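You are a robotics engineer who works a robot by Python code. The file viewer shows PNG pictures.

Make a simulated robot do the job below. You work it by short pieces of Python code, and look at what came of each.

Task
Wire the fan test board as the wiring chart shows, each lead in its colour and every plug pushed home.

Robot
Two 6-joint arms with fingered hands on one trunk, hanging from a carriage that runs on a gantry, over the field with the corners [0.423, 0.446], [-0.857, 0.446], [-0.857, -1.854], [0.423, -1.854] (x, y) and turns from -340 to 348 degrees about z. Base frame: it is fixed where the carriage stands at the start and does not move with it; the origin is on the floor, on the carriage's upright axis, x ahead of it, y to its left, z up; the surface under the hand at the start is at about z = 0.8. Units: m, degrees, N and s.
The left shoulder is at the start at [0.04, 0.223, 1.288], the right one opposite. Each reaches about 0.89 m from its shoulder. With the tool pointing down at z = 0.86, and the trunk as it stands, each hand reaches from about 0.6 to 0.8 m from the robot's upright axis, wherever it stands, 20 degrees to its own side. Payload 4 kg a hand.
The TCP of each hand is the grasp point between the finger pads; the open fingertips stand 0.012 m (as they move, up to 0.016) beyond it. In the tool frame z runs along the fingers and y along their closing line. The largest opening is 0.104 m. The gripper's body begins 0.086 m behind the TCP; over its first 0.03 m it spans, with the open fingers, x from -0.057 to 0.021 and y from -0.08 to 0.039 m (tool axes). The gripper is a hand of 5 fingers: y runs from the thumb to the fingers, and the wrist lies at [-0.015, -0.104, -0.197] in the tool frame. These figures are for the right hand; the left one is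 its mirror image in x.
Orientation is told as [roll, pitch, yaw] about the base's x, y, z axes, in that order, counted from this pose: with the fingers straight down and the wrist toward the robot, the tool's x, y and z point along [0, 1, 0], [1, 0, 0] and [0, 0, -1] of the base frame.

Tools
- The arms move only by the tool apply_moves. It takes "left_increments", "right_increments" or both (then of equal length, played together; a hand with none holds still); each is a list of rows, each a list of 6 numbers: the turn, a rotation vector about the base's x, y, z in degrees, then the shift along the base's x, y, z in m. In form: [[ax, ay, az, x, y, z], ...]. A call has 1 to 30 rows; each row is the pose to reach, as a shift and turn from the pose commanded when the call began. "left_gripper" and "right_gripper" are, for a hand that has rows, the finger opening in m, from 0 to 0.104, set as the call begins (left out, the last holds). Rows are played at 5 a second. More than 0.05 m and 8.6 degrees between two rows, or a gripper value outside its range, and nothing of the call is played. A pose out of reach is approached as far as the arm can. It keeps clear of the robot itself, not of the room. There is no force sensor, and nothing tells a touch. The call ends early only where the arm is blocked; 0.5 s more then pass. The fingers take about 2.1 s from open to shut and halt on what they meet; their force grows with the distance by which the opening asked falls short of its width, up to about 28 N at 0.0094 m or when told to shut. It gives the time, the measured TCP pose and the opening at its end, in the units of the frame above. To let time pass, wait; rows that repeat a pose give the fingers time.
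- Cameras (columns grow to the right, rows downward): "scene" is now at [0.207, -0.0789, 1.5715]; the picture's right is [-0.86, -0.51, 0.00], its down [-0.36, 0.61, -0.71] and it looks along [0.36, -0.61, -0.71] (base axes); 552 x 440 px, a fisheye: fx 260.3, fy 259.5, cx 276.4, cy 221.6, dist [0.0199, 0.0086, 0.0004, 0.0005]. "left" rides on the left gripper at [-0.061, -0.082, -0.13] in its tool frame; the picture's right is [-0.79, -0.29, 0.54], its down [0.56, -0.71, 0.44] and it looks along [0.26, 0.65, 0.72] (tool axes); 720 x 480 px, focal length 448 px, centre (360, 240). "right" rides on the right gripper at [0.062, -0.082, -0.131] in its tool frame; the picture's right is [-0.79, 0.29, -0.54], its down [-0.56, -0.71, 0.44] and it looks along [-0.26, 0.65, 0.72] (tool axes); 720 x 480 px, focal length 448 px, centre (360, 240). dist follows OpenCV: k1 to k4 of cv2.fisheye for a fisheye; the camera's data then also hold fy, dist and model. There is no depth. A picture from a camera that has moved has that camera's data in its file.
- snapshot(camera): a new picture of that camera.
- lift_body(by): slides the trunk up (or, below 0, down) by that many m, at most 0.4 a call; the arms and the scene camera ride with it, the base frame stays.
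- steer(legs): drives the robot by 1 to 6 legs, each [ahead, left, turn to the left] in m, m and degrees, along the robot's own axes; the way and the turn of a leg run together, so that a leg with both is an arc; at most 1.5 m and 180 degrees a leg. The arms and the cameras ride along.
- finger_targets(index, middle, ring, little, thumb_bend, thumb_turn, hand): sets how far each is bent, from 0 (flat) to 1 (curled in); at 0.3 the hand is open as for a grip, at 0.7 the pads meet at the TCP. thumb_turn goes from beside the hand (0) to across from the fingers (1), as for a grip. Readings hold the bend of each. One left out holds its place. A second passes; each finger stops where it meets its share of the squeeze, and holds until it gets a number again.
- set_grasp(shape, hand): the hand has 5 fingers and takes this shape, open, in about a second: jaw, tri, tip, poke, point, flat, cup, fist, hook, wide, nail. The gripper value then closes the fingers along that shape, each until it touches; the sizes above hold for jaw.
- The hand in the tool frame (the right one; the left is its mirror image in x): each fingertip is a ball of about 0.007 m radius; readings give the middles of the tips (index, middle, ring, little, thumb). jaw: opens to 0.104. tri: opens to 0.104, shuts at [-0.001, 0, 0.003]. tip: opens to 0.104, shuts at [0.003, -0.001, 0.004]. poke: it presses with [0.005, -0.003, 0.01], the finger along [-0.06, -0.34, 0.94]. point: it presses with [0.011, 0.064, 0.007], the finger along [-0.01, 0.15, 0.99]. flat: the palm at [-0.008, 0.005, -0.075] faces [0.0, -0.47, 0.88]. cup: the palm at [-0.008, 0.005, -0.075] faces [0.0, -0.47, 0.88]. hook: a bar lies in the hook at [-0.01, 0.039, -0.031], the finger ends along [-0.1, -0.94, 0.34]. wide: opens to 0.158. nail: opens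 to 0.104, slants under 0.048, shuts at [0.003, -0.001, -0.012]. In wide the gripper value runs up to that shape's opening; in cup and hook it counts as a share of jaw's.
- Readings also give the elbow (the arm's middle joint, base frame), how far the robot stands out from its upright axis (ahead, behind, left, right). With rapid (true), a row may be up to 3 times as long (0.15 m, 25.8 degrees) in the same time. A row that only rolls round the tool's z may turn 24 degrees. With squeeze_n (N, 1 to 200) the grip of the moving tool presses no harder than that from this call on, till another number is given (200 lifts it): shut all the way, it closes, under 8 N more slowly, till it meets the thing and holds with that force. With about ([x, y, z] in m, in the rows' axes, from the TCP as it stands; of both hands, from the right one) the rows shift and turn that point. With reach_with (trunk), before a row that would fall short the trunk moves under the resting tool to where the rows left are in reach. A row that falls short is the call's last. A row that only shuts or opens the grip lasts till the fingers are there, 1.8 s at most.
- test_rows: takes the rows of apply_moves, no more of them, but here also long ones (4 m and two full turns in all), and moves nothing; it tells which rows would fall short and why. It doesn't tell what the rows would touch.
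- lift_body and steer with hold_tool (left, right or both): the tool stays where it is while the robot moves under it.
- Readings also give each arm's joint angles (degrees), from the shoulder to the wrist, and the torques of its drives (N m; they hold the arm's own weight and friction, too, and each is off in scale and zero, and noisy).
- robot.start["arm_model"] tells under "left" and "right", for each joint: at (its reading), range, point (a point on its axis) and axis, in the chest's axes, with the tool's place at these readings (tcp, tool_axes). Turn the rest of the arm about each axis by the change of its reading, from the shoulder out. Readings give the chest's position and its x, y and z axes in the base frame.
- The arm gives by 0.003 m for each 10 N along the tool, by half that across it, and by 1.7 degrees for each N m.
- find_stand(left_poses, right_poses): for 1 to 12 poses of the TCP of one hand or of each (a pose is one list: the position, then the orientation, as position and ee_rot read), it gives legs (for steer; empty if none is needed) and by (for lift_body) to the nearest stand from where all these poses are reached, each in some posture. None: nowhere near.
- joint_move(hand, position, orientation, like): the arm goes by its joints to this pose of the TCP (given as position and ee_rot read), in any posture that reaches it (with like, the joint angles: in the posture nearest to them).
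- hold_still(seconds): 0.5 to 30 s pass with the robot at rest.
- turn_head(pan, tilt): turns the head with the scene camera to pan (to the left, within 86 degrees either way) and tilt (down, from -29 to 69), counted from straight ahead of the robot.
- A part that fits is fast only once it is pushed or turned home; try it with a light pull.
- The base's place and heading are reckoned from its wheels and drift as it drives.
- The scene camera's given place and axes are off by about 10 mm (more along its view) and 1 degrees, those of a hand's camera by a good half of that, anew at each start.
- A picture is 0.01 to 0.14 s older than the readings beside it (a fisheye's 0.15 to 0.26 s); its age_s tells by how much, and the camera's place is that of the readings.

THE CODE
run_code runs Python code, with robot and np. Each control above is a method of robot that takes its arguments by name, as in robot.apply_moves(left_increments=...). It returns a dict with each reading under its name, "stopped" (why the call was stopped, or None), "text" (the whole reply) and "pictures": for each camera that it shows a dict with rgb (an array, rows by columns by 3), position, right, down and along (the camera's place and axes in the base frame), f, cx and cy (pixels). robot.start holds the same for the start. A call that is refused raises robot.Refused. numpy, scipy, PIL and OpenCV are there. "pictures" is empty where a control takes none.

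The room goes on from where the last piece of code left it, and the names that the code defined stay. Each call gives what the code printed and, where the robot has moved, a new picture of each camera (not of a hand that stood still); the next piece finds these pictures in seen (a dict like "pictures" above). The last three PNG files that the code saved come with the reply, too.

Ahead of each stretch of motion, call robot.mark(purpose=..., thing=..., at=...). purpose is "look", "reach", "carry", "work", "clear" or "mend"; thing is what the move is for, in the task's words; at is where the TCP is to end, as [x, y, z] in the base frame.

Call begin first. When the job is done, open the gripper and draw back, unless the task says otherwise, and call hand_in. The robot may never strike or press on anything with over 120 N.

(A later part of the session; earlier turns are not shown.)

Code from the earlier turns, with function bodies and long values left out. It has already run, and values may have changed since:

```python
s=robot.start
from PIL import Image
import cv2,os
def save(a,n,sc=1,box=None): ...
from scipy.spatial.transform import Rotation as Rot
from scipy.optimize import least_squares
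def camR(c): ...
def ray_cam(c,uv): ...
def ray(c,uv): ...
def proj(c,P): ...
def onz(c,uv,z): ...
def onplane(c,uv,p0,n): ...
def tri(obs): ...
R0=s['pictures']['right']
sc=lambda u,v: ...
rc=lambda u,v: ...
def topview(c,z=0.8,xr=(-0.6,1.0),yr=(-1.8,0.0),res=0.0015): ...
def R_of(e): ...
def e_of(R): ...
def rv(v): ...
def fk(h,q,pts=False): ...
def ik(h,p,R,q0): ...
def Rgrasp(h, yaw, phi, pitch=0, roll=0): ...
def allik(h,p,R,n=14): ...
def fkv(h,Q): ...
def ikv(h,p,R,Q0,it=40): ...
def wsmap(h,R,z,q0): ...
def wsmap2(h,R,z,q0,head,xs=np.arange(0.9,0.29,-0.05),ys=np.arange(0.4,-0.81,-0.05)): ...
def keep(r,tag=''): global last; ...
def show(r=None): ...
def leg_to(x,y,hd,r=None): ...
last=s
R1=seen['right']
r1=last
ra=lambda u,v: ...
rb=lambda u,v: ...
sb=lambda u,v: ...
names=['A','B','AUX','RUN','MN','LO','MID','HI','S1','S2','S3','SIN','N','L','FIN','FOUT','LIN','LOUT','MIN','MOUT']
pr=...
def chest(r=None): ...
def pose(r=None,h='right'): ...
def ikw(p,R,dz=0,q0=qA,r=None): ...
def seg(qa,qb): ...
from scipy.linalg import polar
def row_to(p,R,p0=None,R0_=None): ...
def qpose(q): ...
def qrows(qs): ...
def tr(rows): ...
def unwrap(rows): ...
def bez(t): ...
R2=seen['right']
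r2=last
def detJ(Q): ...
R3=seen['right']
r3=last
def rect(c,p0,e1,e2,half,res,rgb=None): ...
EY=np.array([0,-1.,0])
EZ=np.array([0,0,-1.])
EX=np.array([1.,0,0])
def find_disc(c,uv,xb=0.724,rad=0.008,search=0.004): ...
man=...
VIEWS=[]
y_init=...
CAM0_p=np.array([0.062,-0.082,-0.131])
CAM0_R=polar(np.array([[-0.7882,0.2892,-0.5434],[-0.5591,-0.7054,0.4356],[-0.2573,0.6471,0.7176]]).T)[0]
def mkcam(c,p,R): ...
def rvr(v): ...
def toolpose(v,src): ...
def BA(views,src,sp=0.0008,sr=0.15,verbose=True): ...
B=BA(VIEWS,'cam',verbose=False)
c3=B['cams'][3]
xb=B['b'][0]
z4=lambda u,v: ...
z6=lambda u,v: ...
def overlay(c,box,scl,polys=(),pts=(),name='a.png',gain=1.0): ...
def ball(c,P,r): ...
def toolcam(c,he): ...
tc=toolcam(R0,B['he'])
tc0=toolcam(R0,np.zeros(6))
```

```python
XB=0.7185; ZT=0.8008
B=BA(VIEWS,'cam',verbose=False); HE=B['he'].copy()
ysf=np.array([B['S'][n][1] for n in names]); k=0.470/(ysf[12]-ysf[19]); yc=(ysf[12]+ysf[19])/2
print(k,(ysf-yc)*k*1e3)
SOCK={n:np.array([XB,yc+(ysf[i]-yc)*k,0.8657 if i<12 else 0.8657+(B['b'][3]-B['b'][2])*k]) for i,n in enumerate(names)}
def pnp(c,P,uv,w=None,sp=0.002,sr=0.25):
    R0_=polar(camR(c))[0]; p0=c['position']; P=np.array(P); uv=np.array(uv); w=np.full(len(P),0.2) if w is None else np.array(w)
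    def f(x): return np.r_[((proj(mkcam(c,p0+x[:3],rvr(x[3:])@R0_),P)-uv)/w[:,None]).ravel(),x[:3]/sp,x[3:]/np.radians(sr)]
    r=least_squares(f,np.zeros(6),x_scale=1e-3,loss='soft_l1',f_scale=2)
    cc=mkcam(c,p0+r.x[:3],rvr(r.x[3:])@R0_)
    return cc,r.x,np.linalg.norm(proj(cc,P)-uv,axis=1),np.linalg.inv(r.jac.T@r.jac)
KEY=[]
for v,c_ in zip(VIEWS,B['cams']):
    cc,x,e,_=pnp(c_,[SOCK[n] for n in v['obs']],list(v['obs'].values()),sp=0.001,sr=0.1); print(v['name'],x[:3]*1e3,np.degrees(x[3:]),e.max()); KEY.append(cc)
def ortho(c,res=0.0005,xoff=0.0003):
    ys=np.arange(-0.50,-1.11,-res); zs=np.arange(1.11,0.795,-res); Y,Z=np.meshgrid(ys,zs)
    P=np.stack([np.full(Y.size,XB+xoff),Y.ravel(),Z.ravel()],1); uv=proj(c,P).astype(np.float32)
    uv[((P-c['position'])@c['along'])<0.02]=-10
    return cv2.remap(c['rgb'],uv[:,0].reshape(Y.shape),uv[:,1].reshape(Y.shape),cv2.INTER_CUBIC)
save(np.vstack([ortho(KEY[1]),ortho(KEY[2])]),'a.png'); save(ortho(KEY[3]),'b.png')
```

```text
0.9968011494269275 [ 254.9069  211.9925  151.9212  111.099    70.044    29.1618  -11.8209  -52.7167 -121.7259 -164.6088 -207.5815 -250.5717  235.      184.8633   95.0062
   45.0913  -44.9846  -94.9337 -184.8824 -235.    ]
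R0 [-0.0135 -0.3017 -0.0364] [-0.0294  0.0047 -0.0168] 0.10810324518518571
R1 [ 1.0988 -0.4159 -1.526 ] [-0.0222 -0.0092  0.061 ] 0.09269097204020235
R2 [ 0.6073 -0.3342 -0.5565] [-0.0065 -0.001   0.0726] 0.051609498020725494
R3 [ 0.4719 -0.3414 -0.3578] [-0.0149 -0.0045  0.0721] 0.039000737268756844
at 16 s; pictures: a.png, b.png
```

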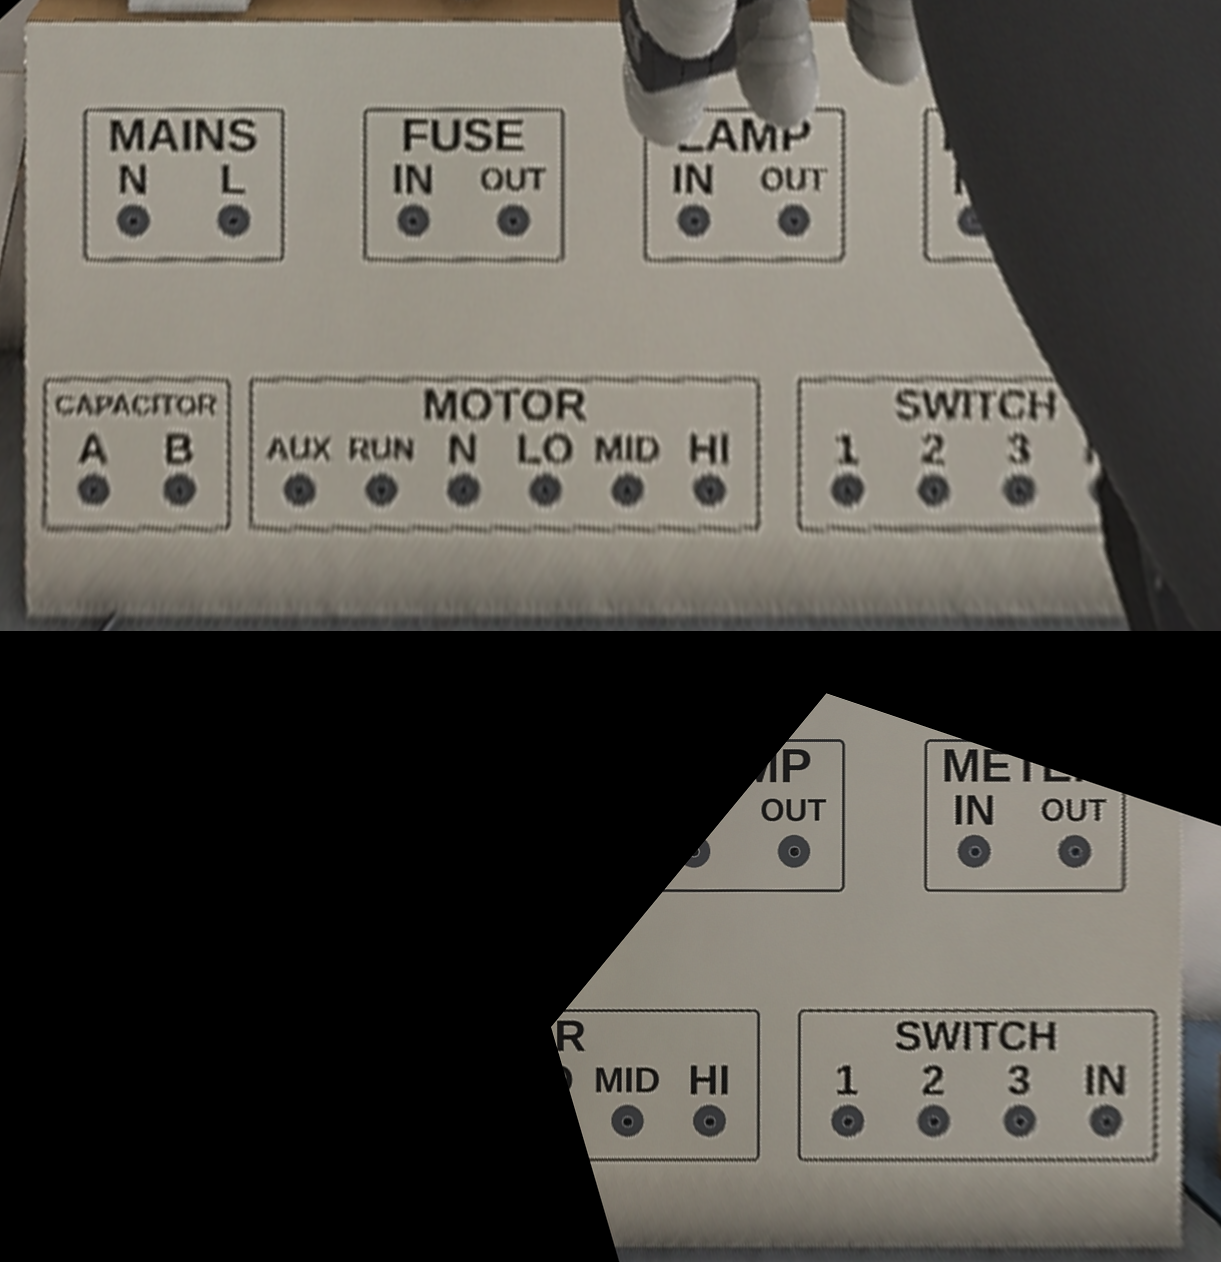

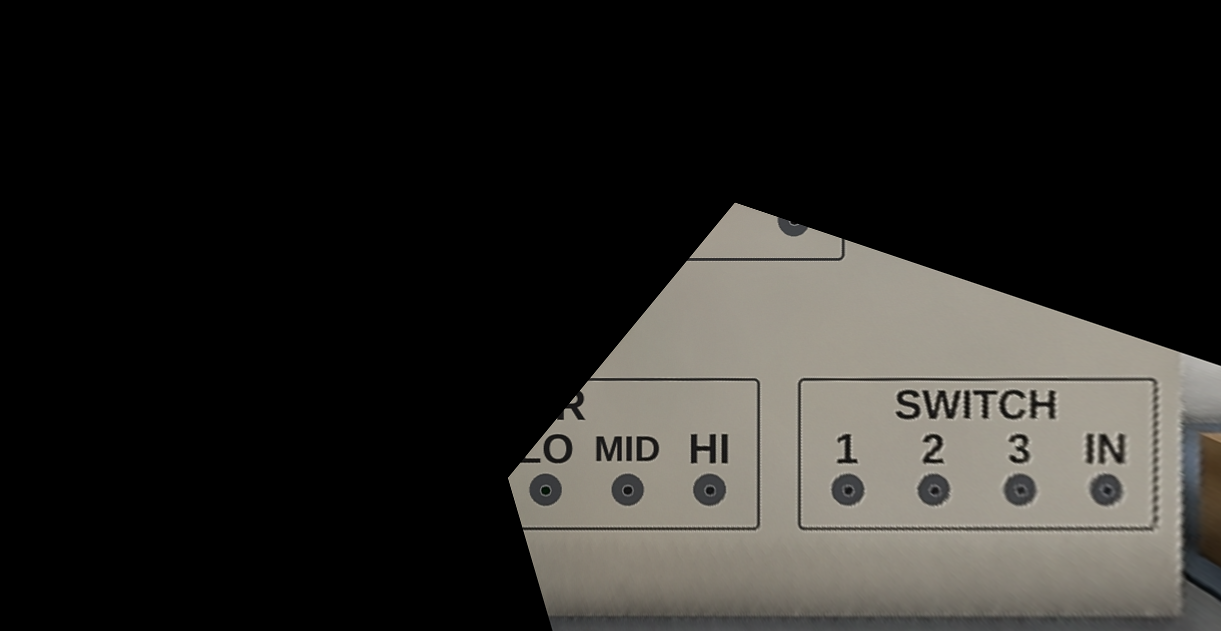

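```python
XP=XB+0.0003
o2w=lambda u,v:np.array([XP,-0.5-u*0.0005,1.11-v*0.0005])
FEAT=[np.array([XP,SOCK[n][1],SOCK[n][2]+0.021]) for n in names]
for u in (72,105,138,170,200,440,472,505,538,570,912,944,976,1008,1040): FEAT.append(o2w(u,404))
for u in (125,160,200,240,418,448,480,510,694,728,762,795,958,990,1024,1058,1090): FEAT.append(o2w(u,135))
for u in (45,230,251,759,799,1156):
    for v in (380,528): FEAT.append(o2w(u,v))
for u in (85,284,365,564,645,844,926,1125):
    for v in (109,260): FEAT.append(o2w(u,v))
HALF=0.0095; RES=0.0003
def mmpp(c,p):
    J=np.array([proj(c,p+EY*1e-3)[0]-proj(c,p)[0],proj(c,p+EZ*1e-3)[0]-proj(c,p)[0]]); return 1/np.linalg.svd(J,compute_uv=False)[-1]
def patch(c,p,half):
    if (p-c['position'])@c['along']<0.03: return None
    im,_,_=rect(c,p,EY,EZ,half,RES)
    return None if im.min()<0 else im
HALF=RES*30
TPL={}
def clean(im):
    sat=np.abs(im-im.mean(2,keepdims=True)).max(2); return sat.max()<22 and np.percentile(im.mean(2),70)>100
def handmask_ok(c,p):
    u,v=proj(c,p)[0]; return not (u>360 and v>95+max(0,(500-u))*0.55) and not (u>300 and v>400)
for c_ in KEY[1:]:
    for i,p in enumerate(FEAT):
        im=patch(c_,p,HALF)
        if im is None or not clean(im) or not handmask_ok(c_,p) or im.mean(2).std()<8: continue
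        q=mmpp(c_,p)
        if i not in TPL or q<TPL[i][1]: TPL[i]=(im.mean(2),q)
print(len(TPL),len(FEAT))
def match(c,i,search):
    p=FEAT[i]; n=int(round(search/RES)); im=patch(c,p,HALF+n*RES)
    if im is None: return None
    g=cv2.GaussianBlur(im.mean(2),(0,0),1.5); t=cv2.GaussianBlur(TPL[i][0],(0,0),1.5)
    m=cv2.matchTemplate(g,t[2:-2,2:-2],cv2.TM_CCOEFF_NORMED); j,k=np.unravel_index(m.argmax(),m.shape)
    if not(0<j<m.shape[0]-1 and 0<k<m.shape[1]-1): return None
    sub=lambda a,b,c_:0.5*(a-c_)/(a-2*b+c_)
    dj=j+sub(m[j-1,k],m[j,k],m[j+1,k])-n-2; dk=k+sub(m[j,k-1],m[j,k],m[j,k+1])-n-2
    return proj(c,p+EY*dk*RES+EZ*dj*RES)[0],m[j,k]
OFF=dict(p=np.zeros(3),R=np.eye(3))   # board frame from odometry frame
FILLED={}
C0=np.array([0.7,-0.8,0.9])
def prior_cam(pic):
    Rc=polar(camR(pic))[0]; R=Rc@CAM0_R.T; p=pic['position']+R@HE[:3]; Rc=R@rvr(HE[3:])@CAM0_R
    return mkcam(pic,OFF['R']@(p-C0)+C0+OFF['p'],OFF['R']@Rc)
def tool_of(c):
    R=camR(c)@(rvr(HE[3:])@CAM0_R).T; return c['position']-R@(CAM0_p+HE[:3]),R
def locate(pic,sp=0.0015,sr=0.2,search=0.005,learn=True,quiet=False):
    c0=prior_cam(pic); c=c0
    for it,(se,th) in enumerate(((search,0.85),(0.002,0.92))):
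        P=[];U=[];W=[];ids=[]
        for i in TPL:
            m=match(c,i,se)
            if m and m[1]>th: P.append(FEAT[i]);U.append(m[0]);ids.append(i);W.append(0.2+0.15*TPL[i][1]/mmpp(c,FEAT[i]))
        for n in names:
            if n in FILLED or (SOCK[n]-c['position'])@c['along']<0.03: continue
            uv=proj(c,SOCK[n])[0]
            if not(5<uv[0]<715 and 5<uv[1]<475): continue
            d=find_disc(c,uv,XB,search=se if it==0 else 0)
            if d and abs(d[1]-0.008)<0.0004 and d[2]<0.0003 and d[4]<7: P.append(SOCK[n]);U.append(d[0]);W.append(0.15);ids.append(n)
        if not P:
            if not quiet: print('locate: no features')
            c0['n']=0; return c0
        c,x,e,cov=pnp(c0,P,U,W,sp,sr)
        ok=e<(2.5 if it==0 else 1.0)
        if ok.sum() and not ok.all(): c,x,e2,cov=pnp(c0,np.array(P)[ok],np.array(U)[ok],np.array(W)[ok],sp,sr)
    c['n']=int(ok.sum()); c['obs']=[(P[j],U[j],W[j]) for j in range(len(P)) if ok[j]]
    if not quiet: print('locate n=%d/%d rms %.2f shift mm'%(ok.sum(),len(ok),np.sqrt((e[ok]**2).mean()) if ok.sum() else -1),np.round(x[:3]*1e3,1),'deg',np.round(np.degrees(x[3:]),2),'sd',np.round(np.sqrt(np.diag(cov))[:3]*1e3,2),[i for i,o in zip(ids,ok) if o and isinstance(i,str)])
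    if learn and sum(isinstance(i,str) for i,o in zip(ids,ok) if o)>=3 and ok.sum()>=8:
        for i,o in zip(ids,ok):
            if o and not isinstance(i,str):
                q=mmpp(c,FEAT[i]); im=patch(c,FEAT[i],HALF)
                if q<0.8*TPL[i][1] and im is not None and clean(im): TPL[i]=(im.mean(2),q)
    return c
c3=locate(R3); c2=locate(R2); print(tool_of(c3)[0],e_of(tool_of(c3)[1]))
# ---- plug model: origin at the body's middle, x toward the pin
PL=dict(L=0.028,W=0.012,H=0.012,r=0.0015,pin=0.015,pr=0.002)
from scipy.spatial import ConvexHull
def fib(n):
    i=np.arange(n)+.5; z=1-2*i/n; t=np.pi*(1+5**.5)*i; return np.c_[np.sqrt(1-z*z)*np.cos(t),np.sqrt(1-z*z)*np.sin(t),z]
SPH=fib(200)
def body_pts(pl): return np.sign(SPH)*(np.array([pl['L'],pl['W'],pl['H']])/2-pl['r'])+SPH*pl['r']
def pin_pts(pl): return np.vstack([SPH*pl['pr']+[pl['L']/2+pl['pin']-pl['pr'],0,0],SPH*[0,1,1]/np.linalg.norm(SPH[:,1:],axis=1)[:,None]*pl['pr']+[pl['L']/2,0,0]])
def hull(uv): return uv[ConvexHull(uv).vertices]
def plug_polys(c,p,R,pl=None,col=(255,255,0)):
    pl=pl or PL
    return [(hull(proj(c,body_pts(pl)@R.T+p)),col,True),(hull(proj(c,pin_pts(pl)@R.T+p)),col,True)]
pg=np.array([0.656,-0.8183,ZT+0.006]); Rp=rv([0,0,-4])
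overlay(c3,(200,280,440,480),6,plug_polys(c3,pg,Rp)+plug_polys(c3,[0.6015,-0.9008,ZT+0.006],Rp),gain=1.3); 
```

```text
68 80
locate n=24/24 rms 0.02 shift mm [ 0.1 -0.2 -0.4] deg [-0.03  0.01  0.1 ] sd [0.34 0.19 0.35] ['LO', 'MID', 'HI', 'S1', 'S2', 'S3', 'SIN']
locate n=32/32 rms 0.08 shift mm [ 1.  -0.6 -0.4] deg [ 0.03 -0.05  0.01] sd [0.2  0.18 0.17] ['MID', 'HI', 'S1', 'S2', 'S3', 'SIN', 'LOUT', 'MIN', 'MOUT']
[ 0.5858 -0.832   0.9096] [ 40.2738   0.1096 -89.7624]
at 16 s; pictures: a.png
```

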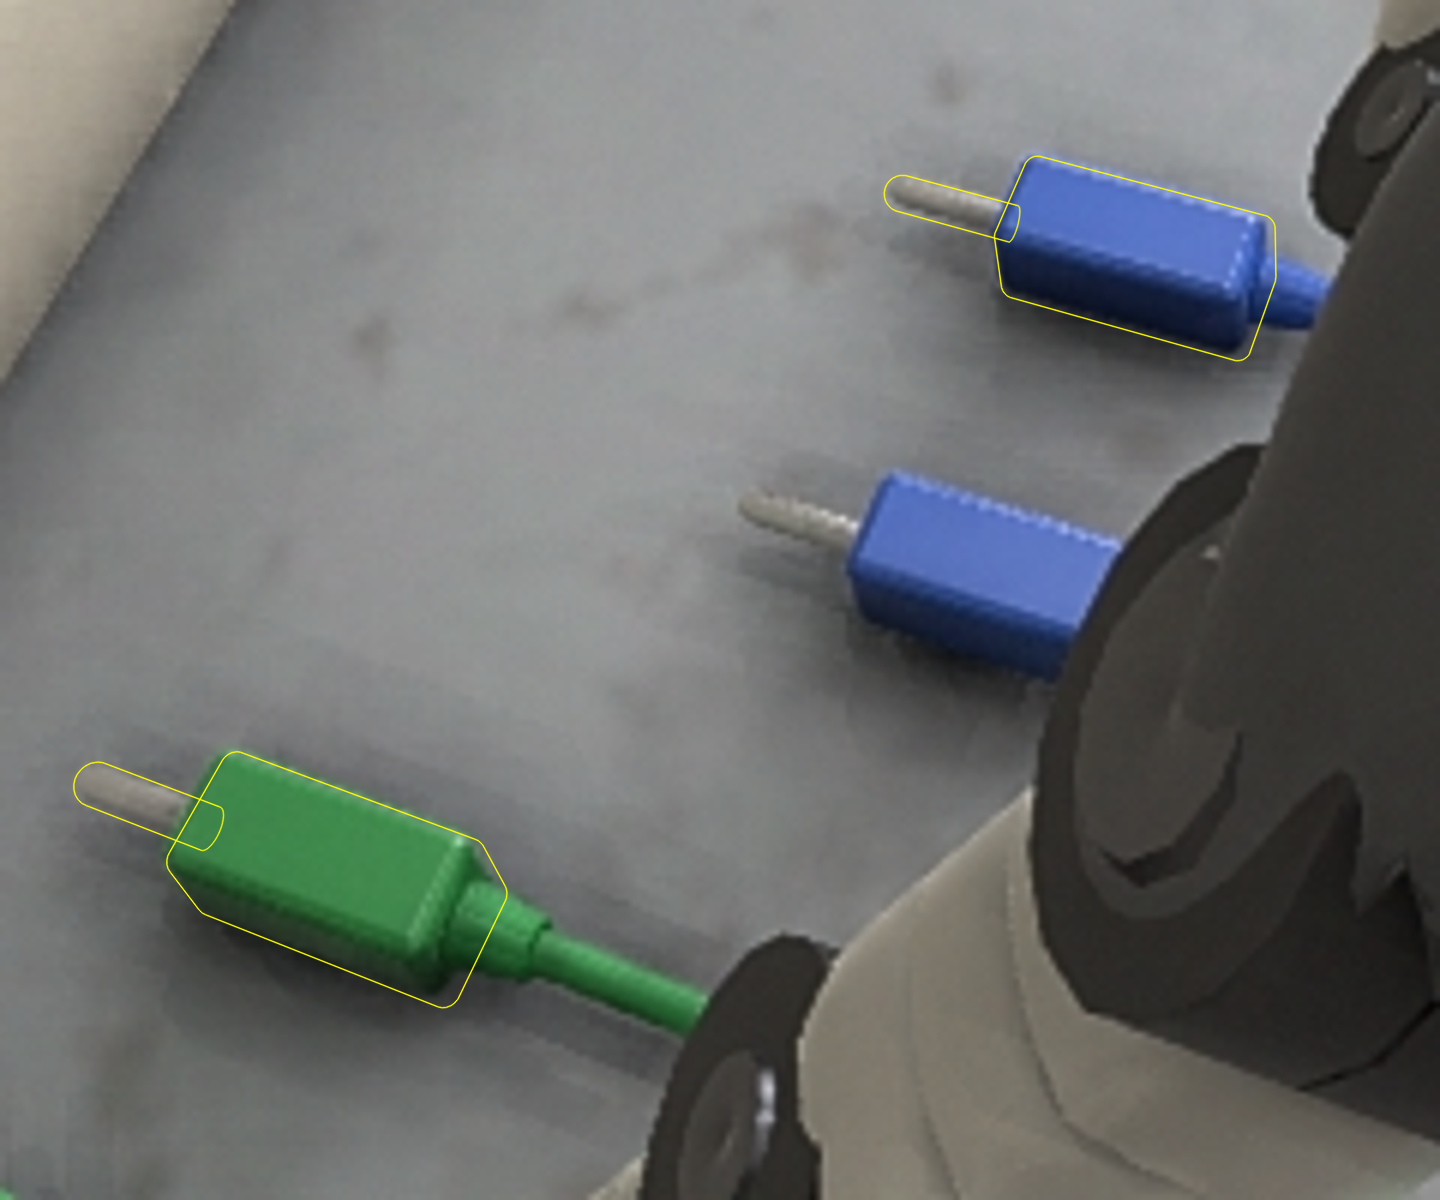

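```python
from scipy.ndimage import map_coordinates, gaussian_filter1d
def score(rgb,col):
    a=rgb.astype(np.float32); R,G,Bl=a[...,0],a[...,1],a[...,2]
    if col=='green': return G-np.maximum(R,Bl)*0-(R+Bl)/2
    if col=='red': return R-(G+Bl)/2
    if col=='blue': return Bl-(R+G)/2
    if col=='yellow': return np.maximum((R+G)/2-Bl-12,0)
    if col=='white': return a.mean(2)
    if col=='black': return -a.mean(2)
def outline(c,P3,step=1.5):
    uv=proj(c,P3); h=ConvexHull(uv).vertices; out=[]
    cen=uv.mean(0)
    for a,b in zip(h,np.roll(h,-1)):
        d=uv[b]-uv[a]; l=np.linalg.norm(d)
        if l<2.5: continue
        n=np.array([d[1],-d[0]])/l; n*=np.sign(n@(uv[a]-cen))
        m=max(1,int(l/step))
        for t in (np.arange(m)+.5)/m: out.append((a,b,t,n))
    return out
def edge_obs(c,S,p,R,pl,rng_,mask=None,ming=2.0):
    Pm=body_pts(pl); P3=Pm@R.T+p; obs=[]
    ax=proj(c,np.array([[pl['L']/2,0,0],[pl['L']/2+0.015,0,0],[-pl['L']/2,0,0],[-pl['L']/2-0.012,0,0]])@R.T+p)
    k=c['f']/((p-c['position'])@c['along'])
    def dseg(u,a,b): t=np.clip((u-a)@(b-a)/((b-a)@(b-a)),0,1); return np.linalg.norm(u-a-t*(b-a))
    ts=np.arange(-rng_-1.5,rng_+1.51,0.25)
    for a,b,t,n in outline(c,P3):
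        u=proj(c,P3[a]*(1-t)+P3[b]*t)[0]
        if not(3<u[0]<716 and 3<u[1]<476): continue
        if dseg(u,ax[2],ax[3])<0.0047*k: continue
        if mask is not None and mask[int(round(u[1])),int(round(u[0]))]: continue
        tn=np.array([-n[1],n[0]]); v=0
        for o in (-0.7,0,0.7):
            q=u+o*tn+ts[:,None]*n; v=v+map_coordinates(S,[q[:,1],q[:,0]],order=1,mode='nearest')/3
        g=-gaussian_filter1d(v,2.0,order=1)*4; g[:6]=0; g[-6:]=0; j=g.argmax()
        if g[j]<ming or j<=6 or j>=len(g)-7: continue
        w=np.clip(g[j-4:j+5]-0.5*g[j],0,None); tt=(w*ts[j-4:j+5]).sum()/w.sum()
        obs.append((a,b,t,n,u+tt*n))
    return obs
def edge_res(c,p,R,pl,obs):
    P3=body_pts(pl)@R.T+p; a=np.array([o[0] for o in obs]);b=np.array([o[1] for o in obs]);t=np.array([o[2] for o in obs])[:,None]
    return ((proj(c,P3[a]*(1-t)+P3[b]*t)-np.array([o[4] for o in obs]))*np.array([o[3] for o in obs])).sum(1)
c1=locate(R1,learn=False)
items=[('green',[0.6562,-0.8183,-4],[c3,c1]),('blue',[0.602,-0.9008,-4],[c3,c2,c1]),('blue',[0.605,-0.861,-4],[c1]),('red',[0.645,-0.739,-16],[c1]),('green',[0.659,-0.778,-4],[c1]),('red',[0.656,-0.70,-16],[c1]),('yellow',[0.491,-0.531,-10],[c1])]
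x=np.r_[0.027,0.012,0.011,ZT,np.ravel([it[1] for it in items])]
def un(x): return dict(PL,L=x[0],W=x[1],H=x[2]),[(np.array([x[4+3*i],x[5+3*i],x[3]+x[2]/2]),rv([0,0,x[6+3*i]])) for i in range(len(items))]
for rg_ in (4,3,2,1.5):
    pl,ps_=un(x); O=[[edge_obs(c_,score(c_['rgb'],it[0]),p,R,pl,rg_) for c_ in it[2]] for it,(p,R) in zip(items,ps_)]
    def f(x):
        pl,ps_=un(x); return np.concatenate([edge_res(c_,p,R,pl,o) for it,(p,R),oo in zip(items,ps_,O) for c_,o in zip(it[2],oo) if o])
    r=least_squares(f,x,x_scale=np.r_[[1e-3]*4,[1e-3,1e-3,1]*len(items)],loss='soft_l1',f_scale=0.3); x=r.x; print(x[:4],np.median(np.abs(r.fun)),len(r.fun))
print(x[4:].reshape(-1,3)); pl,ps_=un(x)
overlay(c3,(200,280,440,480),6,plug_polys(c3,*ps_[0],pl)+plug_polys(c3,*ps_[1],pl),gain=1.3);
overlay(c1,(0,200,330,400),4,sum([plug_polys(c1,*q,pl) for q in ps_],[]),gain=1.3,name='b.png');
```

```text
locate n=66/66 rms 0.03 shift mm [ 1.1 -0.6 -1.6] deg [-0.06  0.01  0.11] sd [0.46 0.47 0.33] ['A', 'B', 'AUX', 'RUN', 'MN', 'LO', 'MID', 'HI', 'S1', 'S2', 'S3', 'N', 'L', 'FIN', 'FOUT', 'LIN', 'LOUT']
[0.0272 0.0111 0.0124 0.7992] 0.0980897124395558 286
[0.0273 0.0111 0.0125 0.7992] 0.08036490011061673 308
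[0.0272 0.0112 0.0125 0.7996] 0.08897860967208325 337
[0.0272 0.0114 0.0122 0.7999] 0.08492265934675677 365
[[  0.6573  -0.8189  -3.6698]
 [  0.6022  -0.9017  -4.3455]
 [  0.6054  -0.8623  -4.8942]
 [  0.6383  -0.7398 -13.8152]
 [  0.6599  -0.7792  -2.7678]
 [  0.6524  -0.7009 -20.7529]
 [  0.4884  -0.5374 -11.2377]]
at 16 s; pictures: a.png, b.png
```

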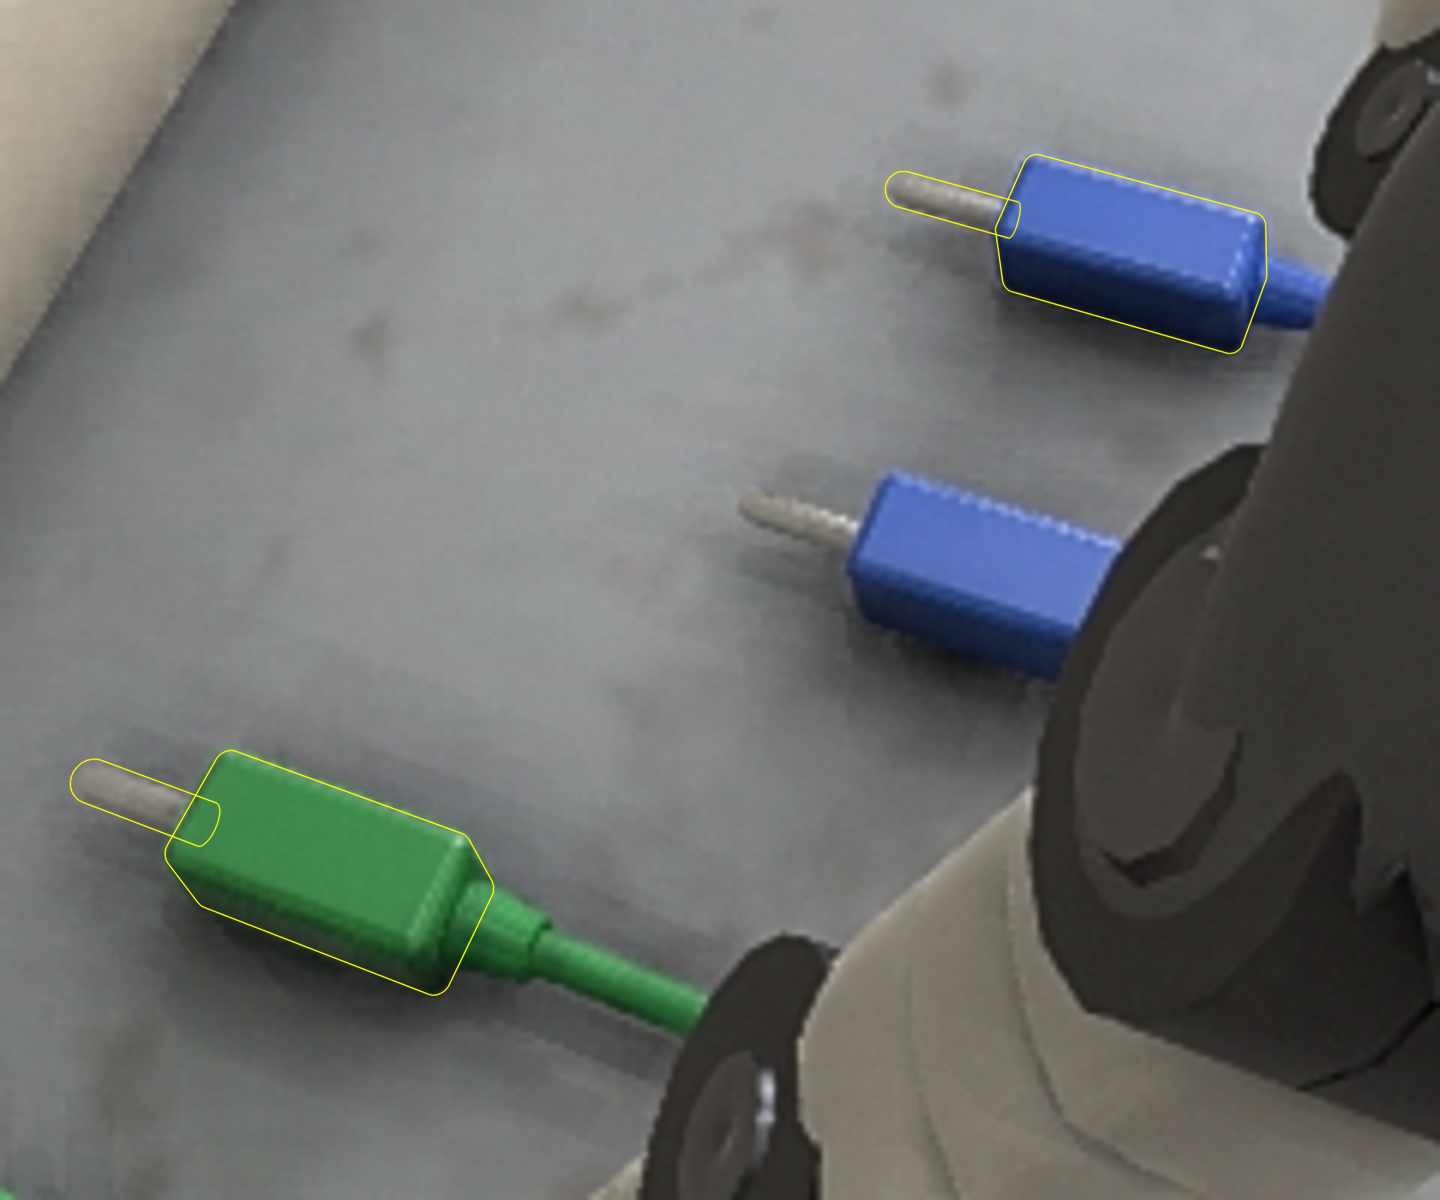

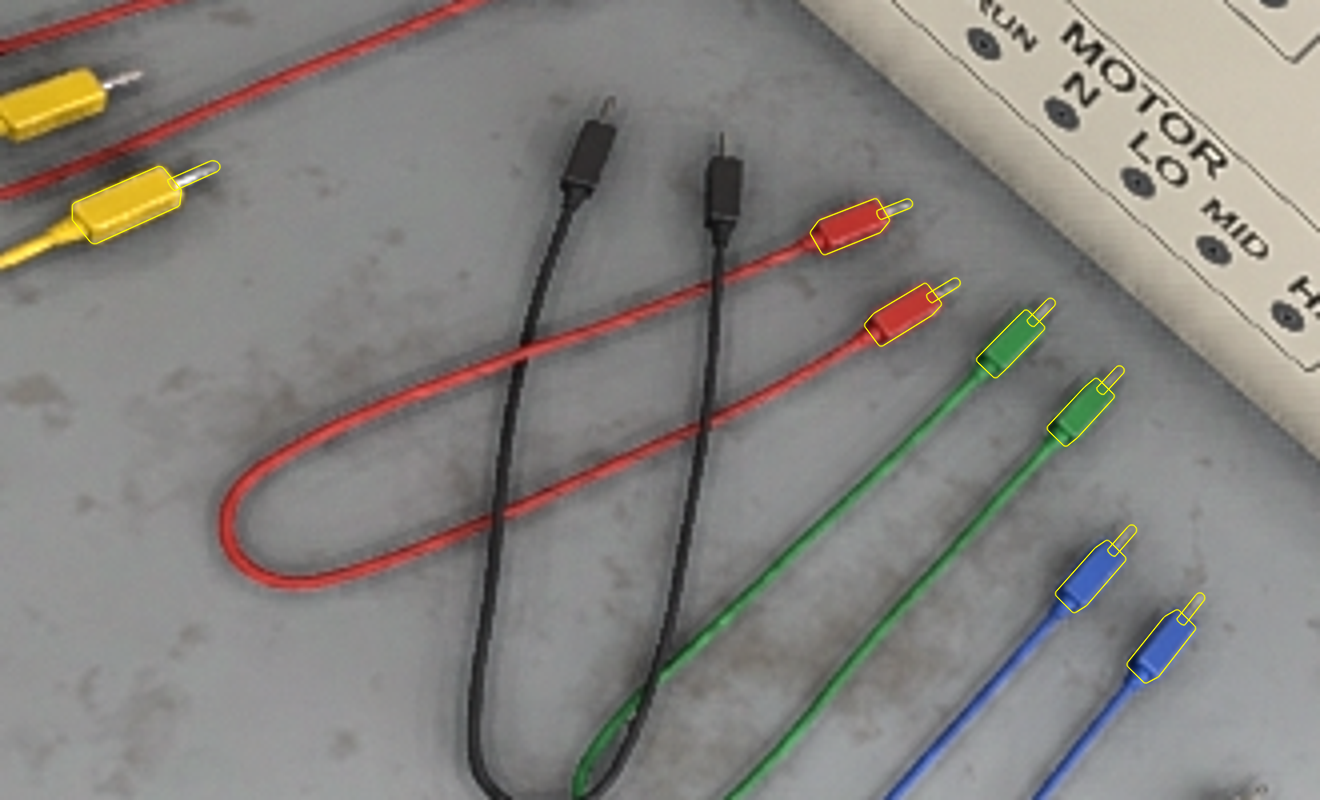

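```python
from scipy.interpolate import CubicSpline, PchipInterpolator
from scipy.spatial.transform import Slerp
PL.update(L=0.0271,W=0.0117,H=0.0117,pin=0.0146); ZT=0.8003; ZP=ZT+PL['H']/2
def path_rows(p0,R0_,way,step=0.03,rstep=6.0,nmin=3,ease=True):
    # smooth path through way points (p,R); rows as increments from (p0,R0_), in the odometry axes
    P=np.array([p0]+[w[0] for w in way]); V=np.array([np.zeros(3)]+[Rot.from_matrix(w[1]@R0_.T).as_rotvec(degrees=True) for w in way])
    d=np.maximum(np.maximum(np.linalg.norm(np.diff(P,axis=0),axis=1)/step,np.linalg.norm(np.diff(V,axis=0),axis=1)/rstep),1e-3)
    t=np.r_[0,np.cumsum(d)]; X=np.c_[V,P-p0]
    f=PchipInterpolator(t,X) if len(t)>2 else (lambda u:X[0]+(X[1]-X[0])*(np.asarray(u)/t[-1])[:,None])
    uu=np.linspace(0,t[-1],400); XX=f(uu); dd=np.diff(XX,axis=0)
    L=np.r_[0,np.cumsum(np.maximum(np.linalg.norm(dd[:,3:],axis=1)/step,np.linalg.norm(dd[:,:3],axis=1)/rstep)+1e-9)]
    n=min(30,max(nmin,int(np.ceil(L[-1]*(1.3 if ease else 1)))))
    s_=np.arange(1,n+1)/n
    if ease: s_=s_-0.6*np.sin(2*np.pi*s_)/(2*np.pi)
    rows=f(np.interp(s_*L[-1],L,uu)); rows[-1]=X[-1]
    return np.c_[rows[:,:3]@OFF['R'],rows[:,3:]@OFF['R']].tolist()
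def look(tag='',**kw):
    global cur,cam
    r=robot.snapshot(camera='right'); pic=r['pictures']['right']
    cam=locate(pic,**kw); cur=tool_of(cam); SHOTS.append((tag,pic,last,cam))
    return cam
SHOTS=[]
def go(way,grip=None,hold=0,tag='',test=False,extra={},**kw):
    rows=path_rows(cur[0],cur[1],way,**kw); rows+= [rows[-1]]*hold
    if test:
        t=robot.test_rows(right_increments=rows)['text']
        if not t.startswith('every row'): print(t); raise RuntimeError('out of reach')
    a=dict(right_increments=rows,**extra)
    if grip is not None: a['right_gripper']=grip
    keep(robot.apply_moves(**a),tag); return last
def Rt(yaw,phi=40,tw=10,pitch=0,roll=0): return Rgrasp('right',yaw,phi,pitch,roll)@rv([0,0,tw])
TIPM=np.array([0.003,-0.0005,0.006])
cur=tool_of(c3); cam=c3
pg=np.array([0.6573,-0.8187,ZP]); yg=-3.7; Rp=rv([0,0,yg]); gp=pg+Rp@[-0.004,0,0.002]
Rh=Rt(yg); ph=gp+Rp@[-0.01,0,0.028]-Rh@TIPM
robot.mark(purpose='reach',thing='green lead plug',at=(gp-Rh@TIPM).tolist())
go([(ph,Rh)],grip=0.024,step=0.015,test=True); show(); print(last['right_fingertips'],last['right_bend'])
look('hover'); print(cur[0]-ph,e_of(cur[1])-e_of(Rh))
tc=toolcam(cam,HE)
overlay(cam,(220,220,520,460),5,plug_polys(cam,pg,Rp)+[(ball(tc,np.array(t),.007),(255,0,0),True) for t in last['right_fingertips']],gain=1.3);
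```

```text
t 17.6 pos [0.6368, -0.8149, 0.8376] rot [39.3, 6.4, -101.6] w 0.0257 q [10.9, 1.9, 0.0, 83.3, -42.1, -76.8, 130.5] base [0.0339, -0.4993, 9.6] chest [0.0365, -0.4986, 1.2887]
[[0.0063, 0.0161, 0.0043], [-0.0098, -0.0039, -0.0481], [-0.0263, -0.0064, -0.055], [-0.0417, -0.01, -0.0614], [0.0002, -0.0217, 0.0017]] [0.64, 0.93, 0.95, 0.96, 0.59, 1.0]
locate n=10/10 rms 0.16 shift mm [ 1.1 -1.1 -0.5] deg [-0.01 -0.01  0.01] sd [0.34 0.13 0.31] ['LO', 'MID', 'HI', 'S1', 'S2']
[-0.001   0.0008 -0.0006] [-0.2958 -0.0006 -0.1925]
at 18 s; pictures: scene, right, a.png
```

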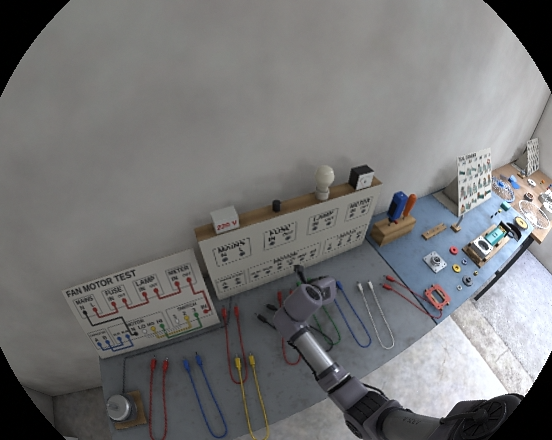

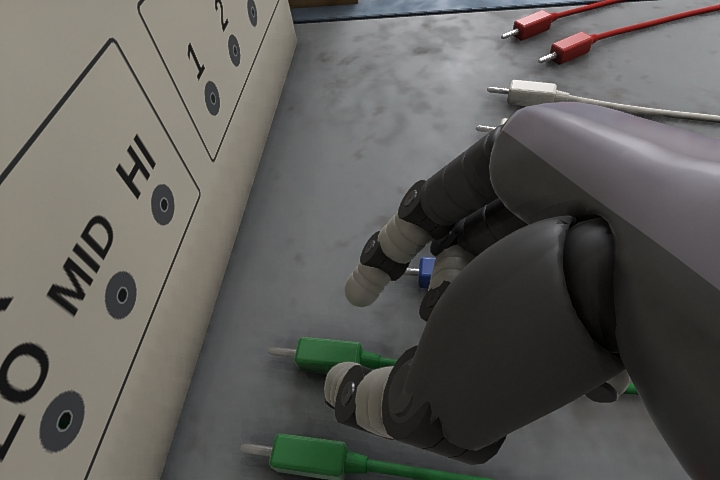

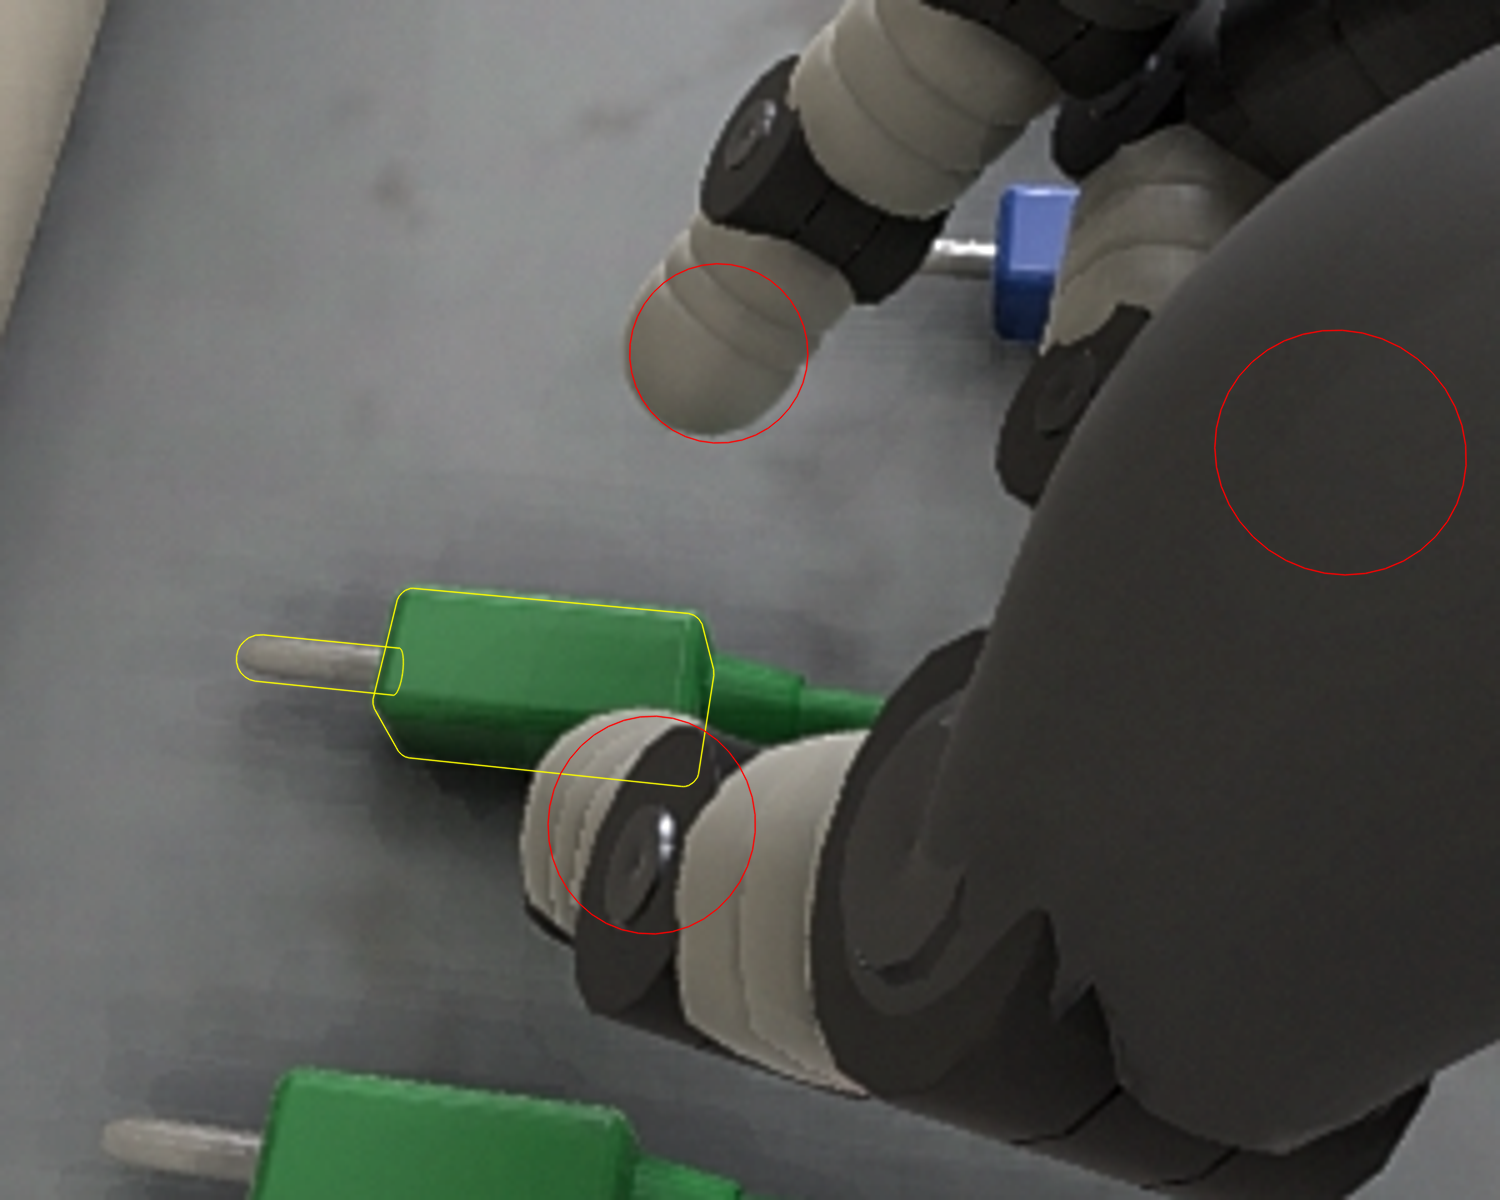

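```python
r=robot.snapshot(camera='scene'); print(r.keys())
save(np.clip(cam['rgb']*2.2,0,255).astype(np.uint8),'a.png',4,(320,150,660,480))
for uv,xx in (((444,243),-0.002),((432,300),-0.002),((411,198),0.016),((371,247),0.014),((603,390),-0.04)):
    print(uv,onplane(tc,uv,[xx,0,0],EX)[0])
```

```text
dict_keys(['stopped', 'text', 'taken', 'pictures'])
(444, 243) [-0.002   0.0278 -0.0304]
(432, 300) [-0.002   0.0017 -0.0312]
(411, 198) [ 0.016   0.0367 -0.0301]
(371, 247) [ 0.014   0.0276 -0.0062]
(603, 390) [-0.04   -0.0165 -0.0623]
at 18 s; pictures: a.png
```

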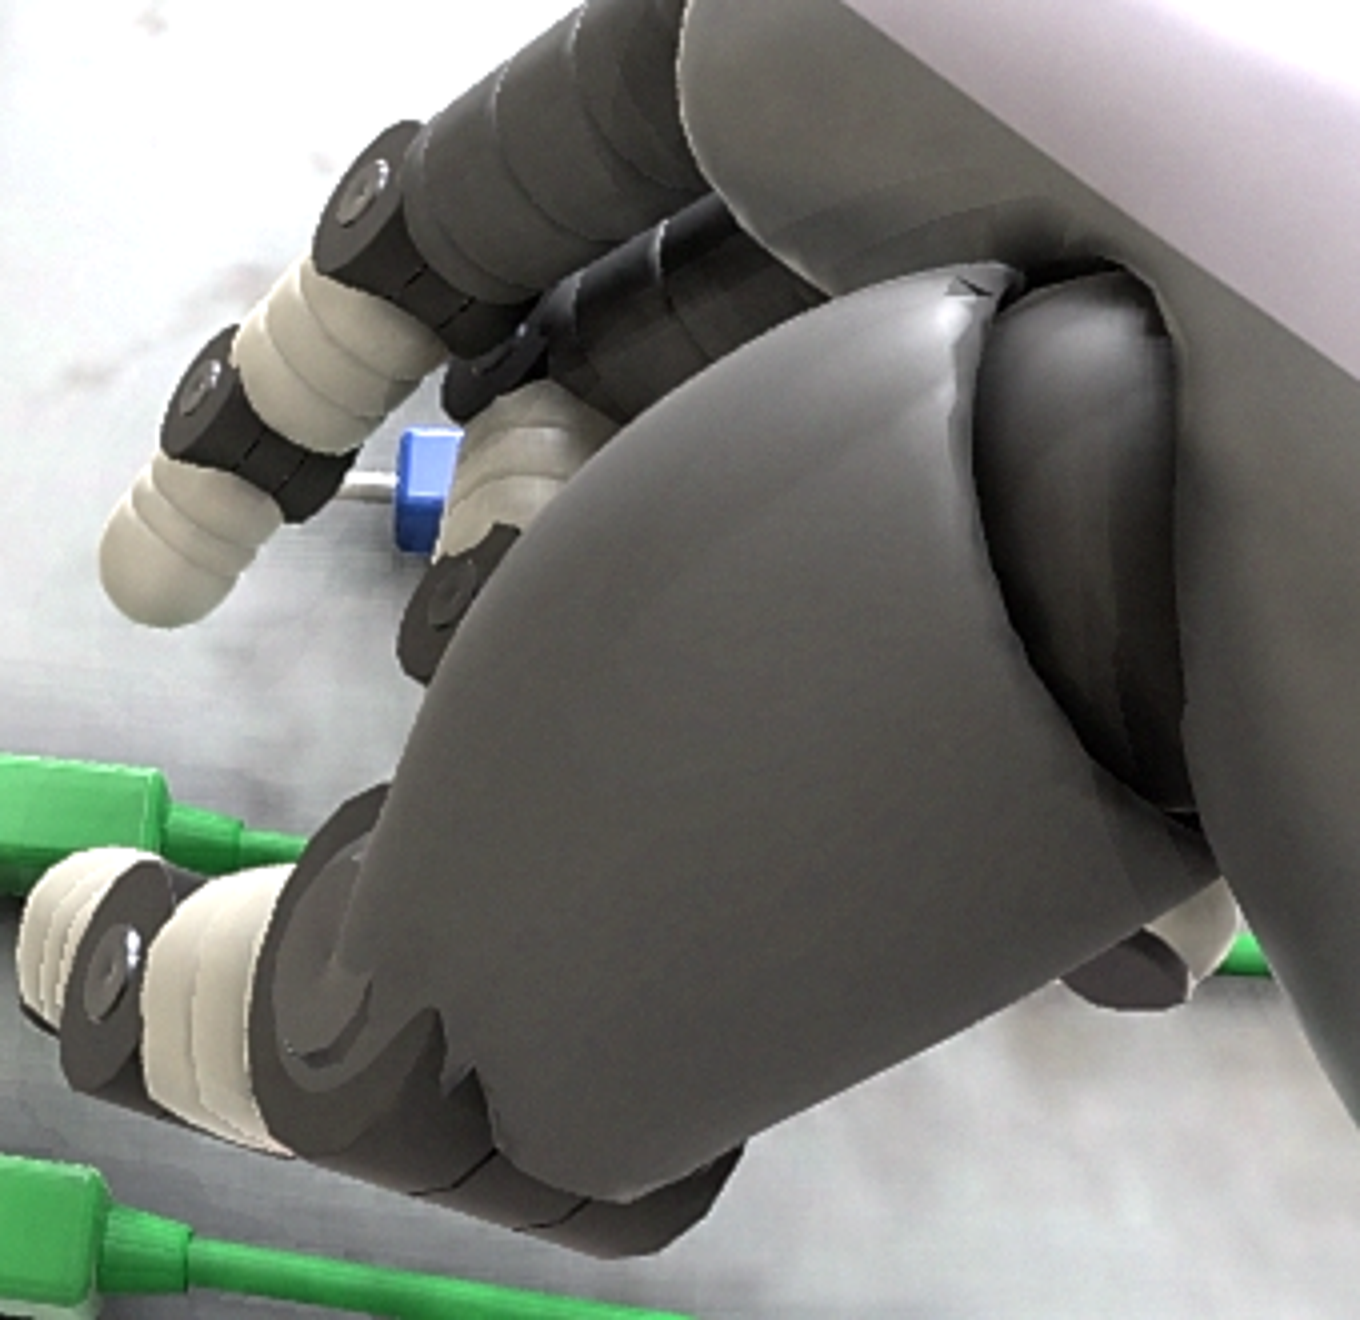

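```python
def Rt(yaw,phi=35,tw=10,pitch=0,roll=0): return Rgrasp('right',yaw,phi,pitch,roll)@rv([0,0,tw])
TIPM=np.array([0.0031,-0.0014,0.0035])
def fit_table(c,col,xy,yaw,mask=None,rngs=(5,3,2,1.5),z=None):
    S=score(c['rgb'],col); x=np.r_[xy[0],xy[1],yaw]; z=ZP if z is None else z
    un=lambda x:(np.array([x[0],x[1],z]),rv([0,0,x[2]]))
    for rg_ in rngs:
        o=edge_obs(c,S,*un(x),PL,rg_,mask)
        r=least_squares(lambda x:edge_res(c,*un(x),PL,o),x,x_scale=[1e-3,1e-3,1],loss='cauchy',f_scale=0.4); x=r.x
    print('plug',col,np.round(x,4),'n',len(o),'med %.2f'%np.median(np.abs(r.fun)))
    return un(x)[0],x[2]
pg,yg=fit_table(cam,'green',pg,yg,rngs=(2,1.5)); Rp=rv([0,0,yg])
gp=pg+Rp@[-0.004,0,0]; gp[2]=ZT+0.0080
Rh=Rt(yg); pgr=gp-Rh@TIPM
go([(pgr+Rp@[-0.002,0,0.012],Rh),(pgr,Rh)],step=0.008,test=True); show()
look('down'); print(cur[0]-pgr,e_of(cur[1])-e_of(Rh)); print(last['right_fingertips'],last['right_joint torques'])
tips=lambda:np.array(last['right_fingertips'])[[0,4]]@cur[1].T+cur[0]
print(tips())
def hand_over(name='a.png',plugs=(),box=(230,230,500,440),scl=5,pts=()):
    tc=toolcam(cam,HE)
    return overlay(cam,box,scl,sum([plug_polys(cam,*q) for q in plugs],[])+[(ball(tc,np.array(last['right_fingertips'][i]),.007),(255,0,0),True) for i in (0,4)],gain=1.3,name=name,pts=pts)
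hand_over(plugs=[(pg,Rp)]);
```

```text
plug green [ 0.6573 -0.819  -3.71  ] n 74 med 0.04
t 19.1 pos [0.6479, -0.8191, 0.8116] rot [34.8, 5.7, -102.1] w 0.0231 q [14.9, 2.7, 0.0, 74.6, -40.5, -76.3, 130.3] base [0.0339, -0.4994, 9.6] chest [0.0364, -0.4986, 1.2887]
locate n=7/7 rms 0.28 shift mm [ 0.8 -0.8 -1.7] deg [-0.01  0.04  0.1 ] sd [0.36 0.11 0.34] ['MID', 'HI', 'S1']
[ 0.0003 -0.0009  0.0016] [ 0.1917 -0.094  -0.1452]
[[0.0068, 0.0188, 0.004], [-0.0105, -0.0041, -0.0472], [-0.0263, -0.0064, -0.055], [-0.0418, -0.01, -0.062], [-0.0002, -0.02, 0.0022]] [13.85, 3.16, -0.83, 7.93, -1.29, 0.23, 0.05]
[[ 0.6526 -0.8402  0.8096]
 [ 0.6542 -0.8008  0.8109]]
at 19 s; pictures: scene, right, a.png
```

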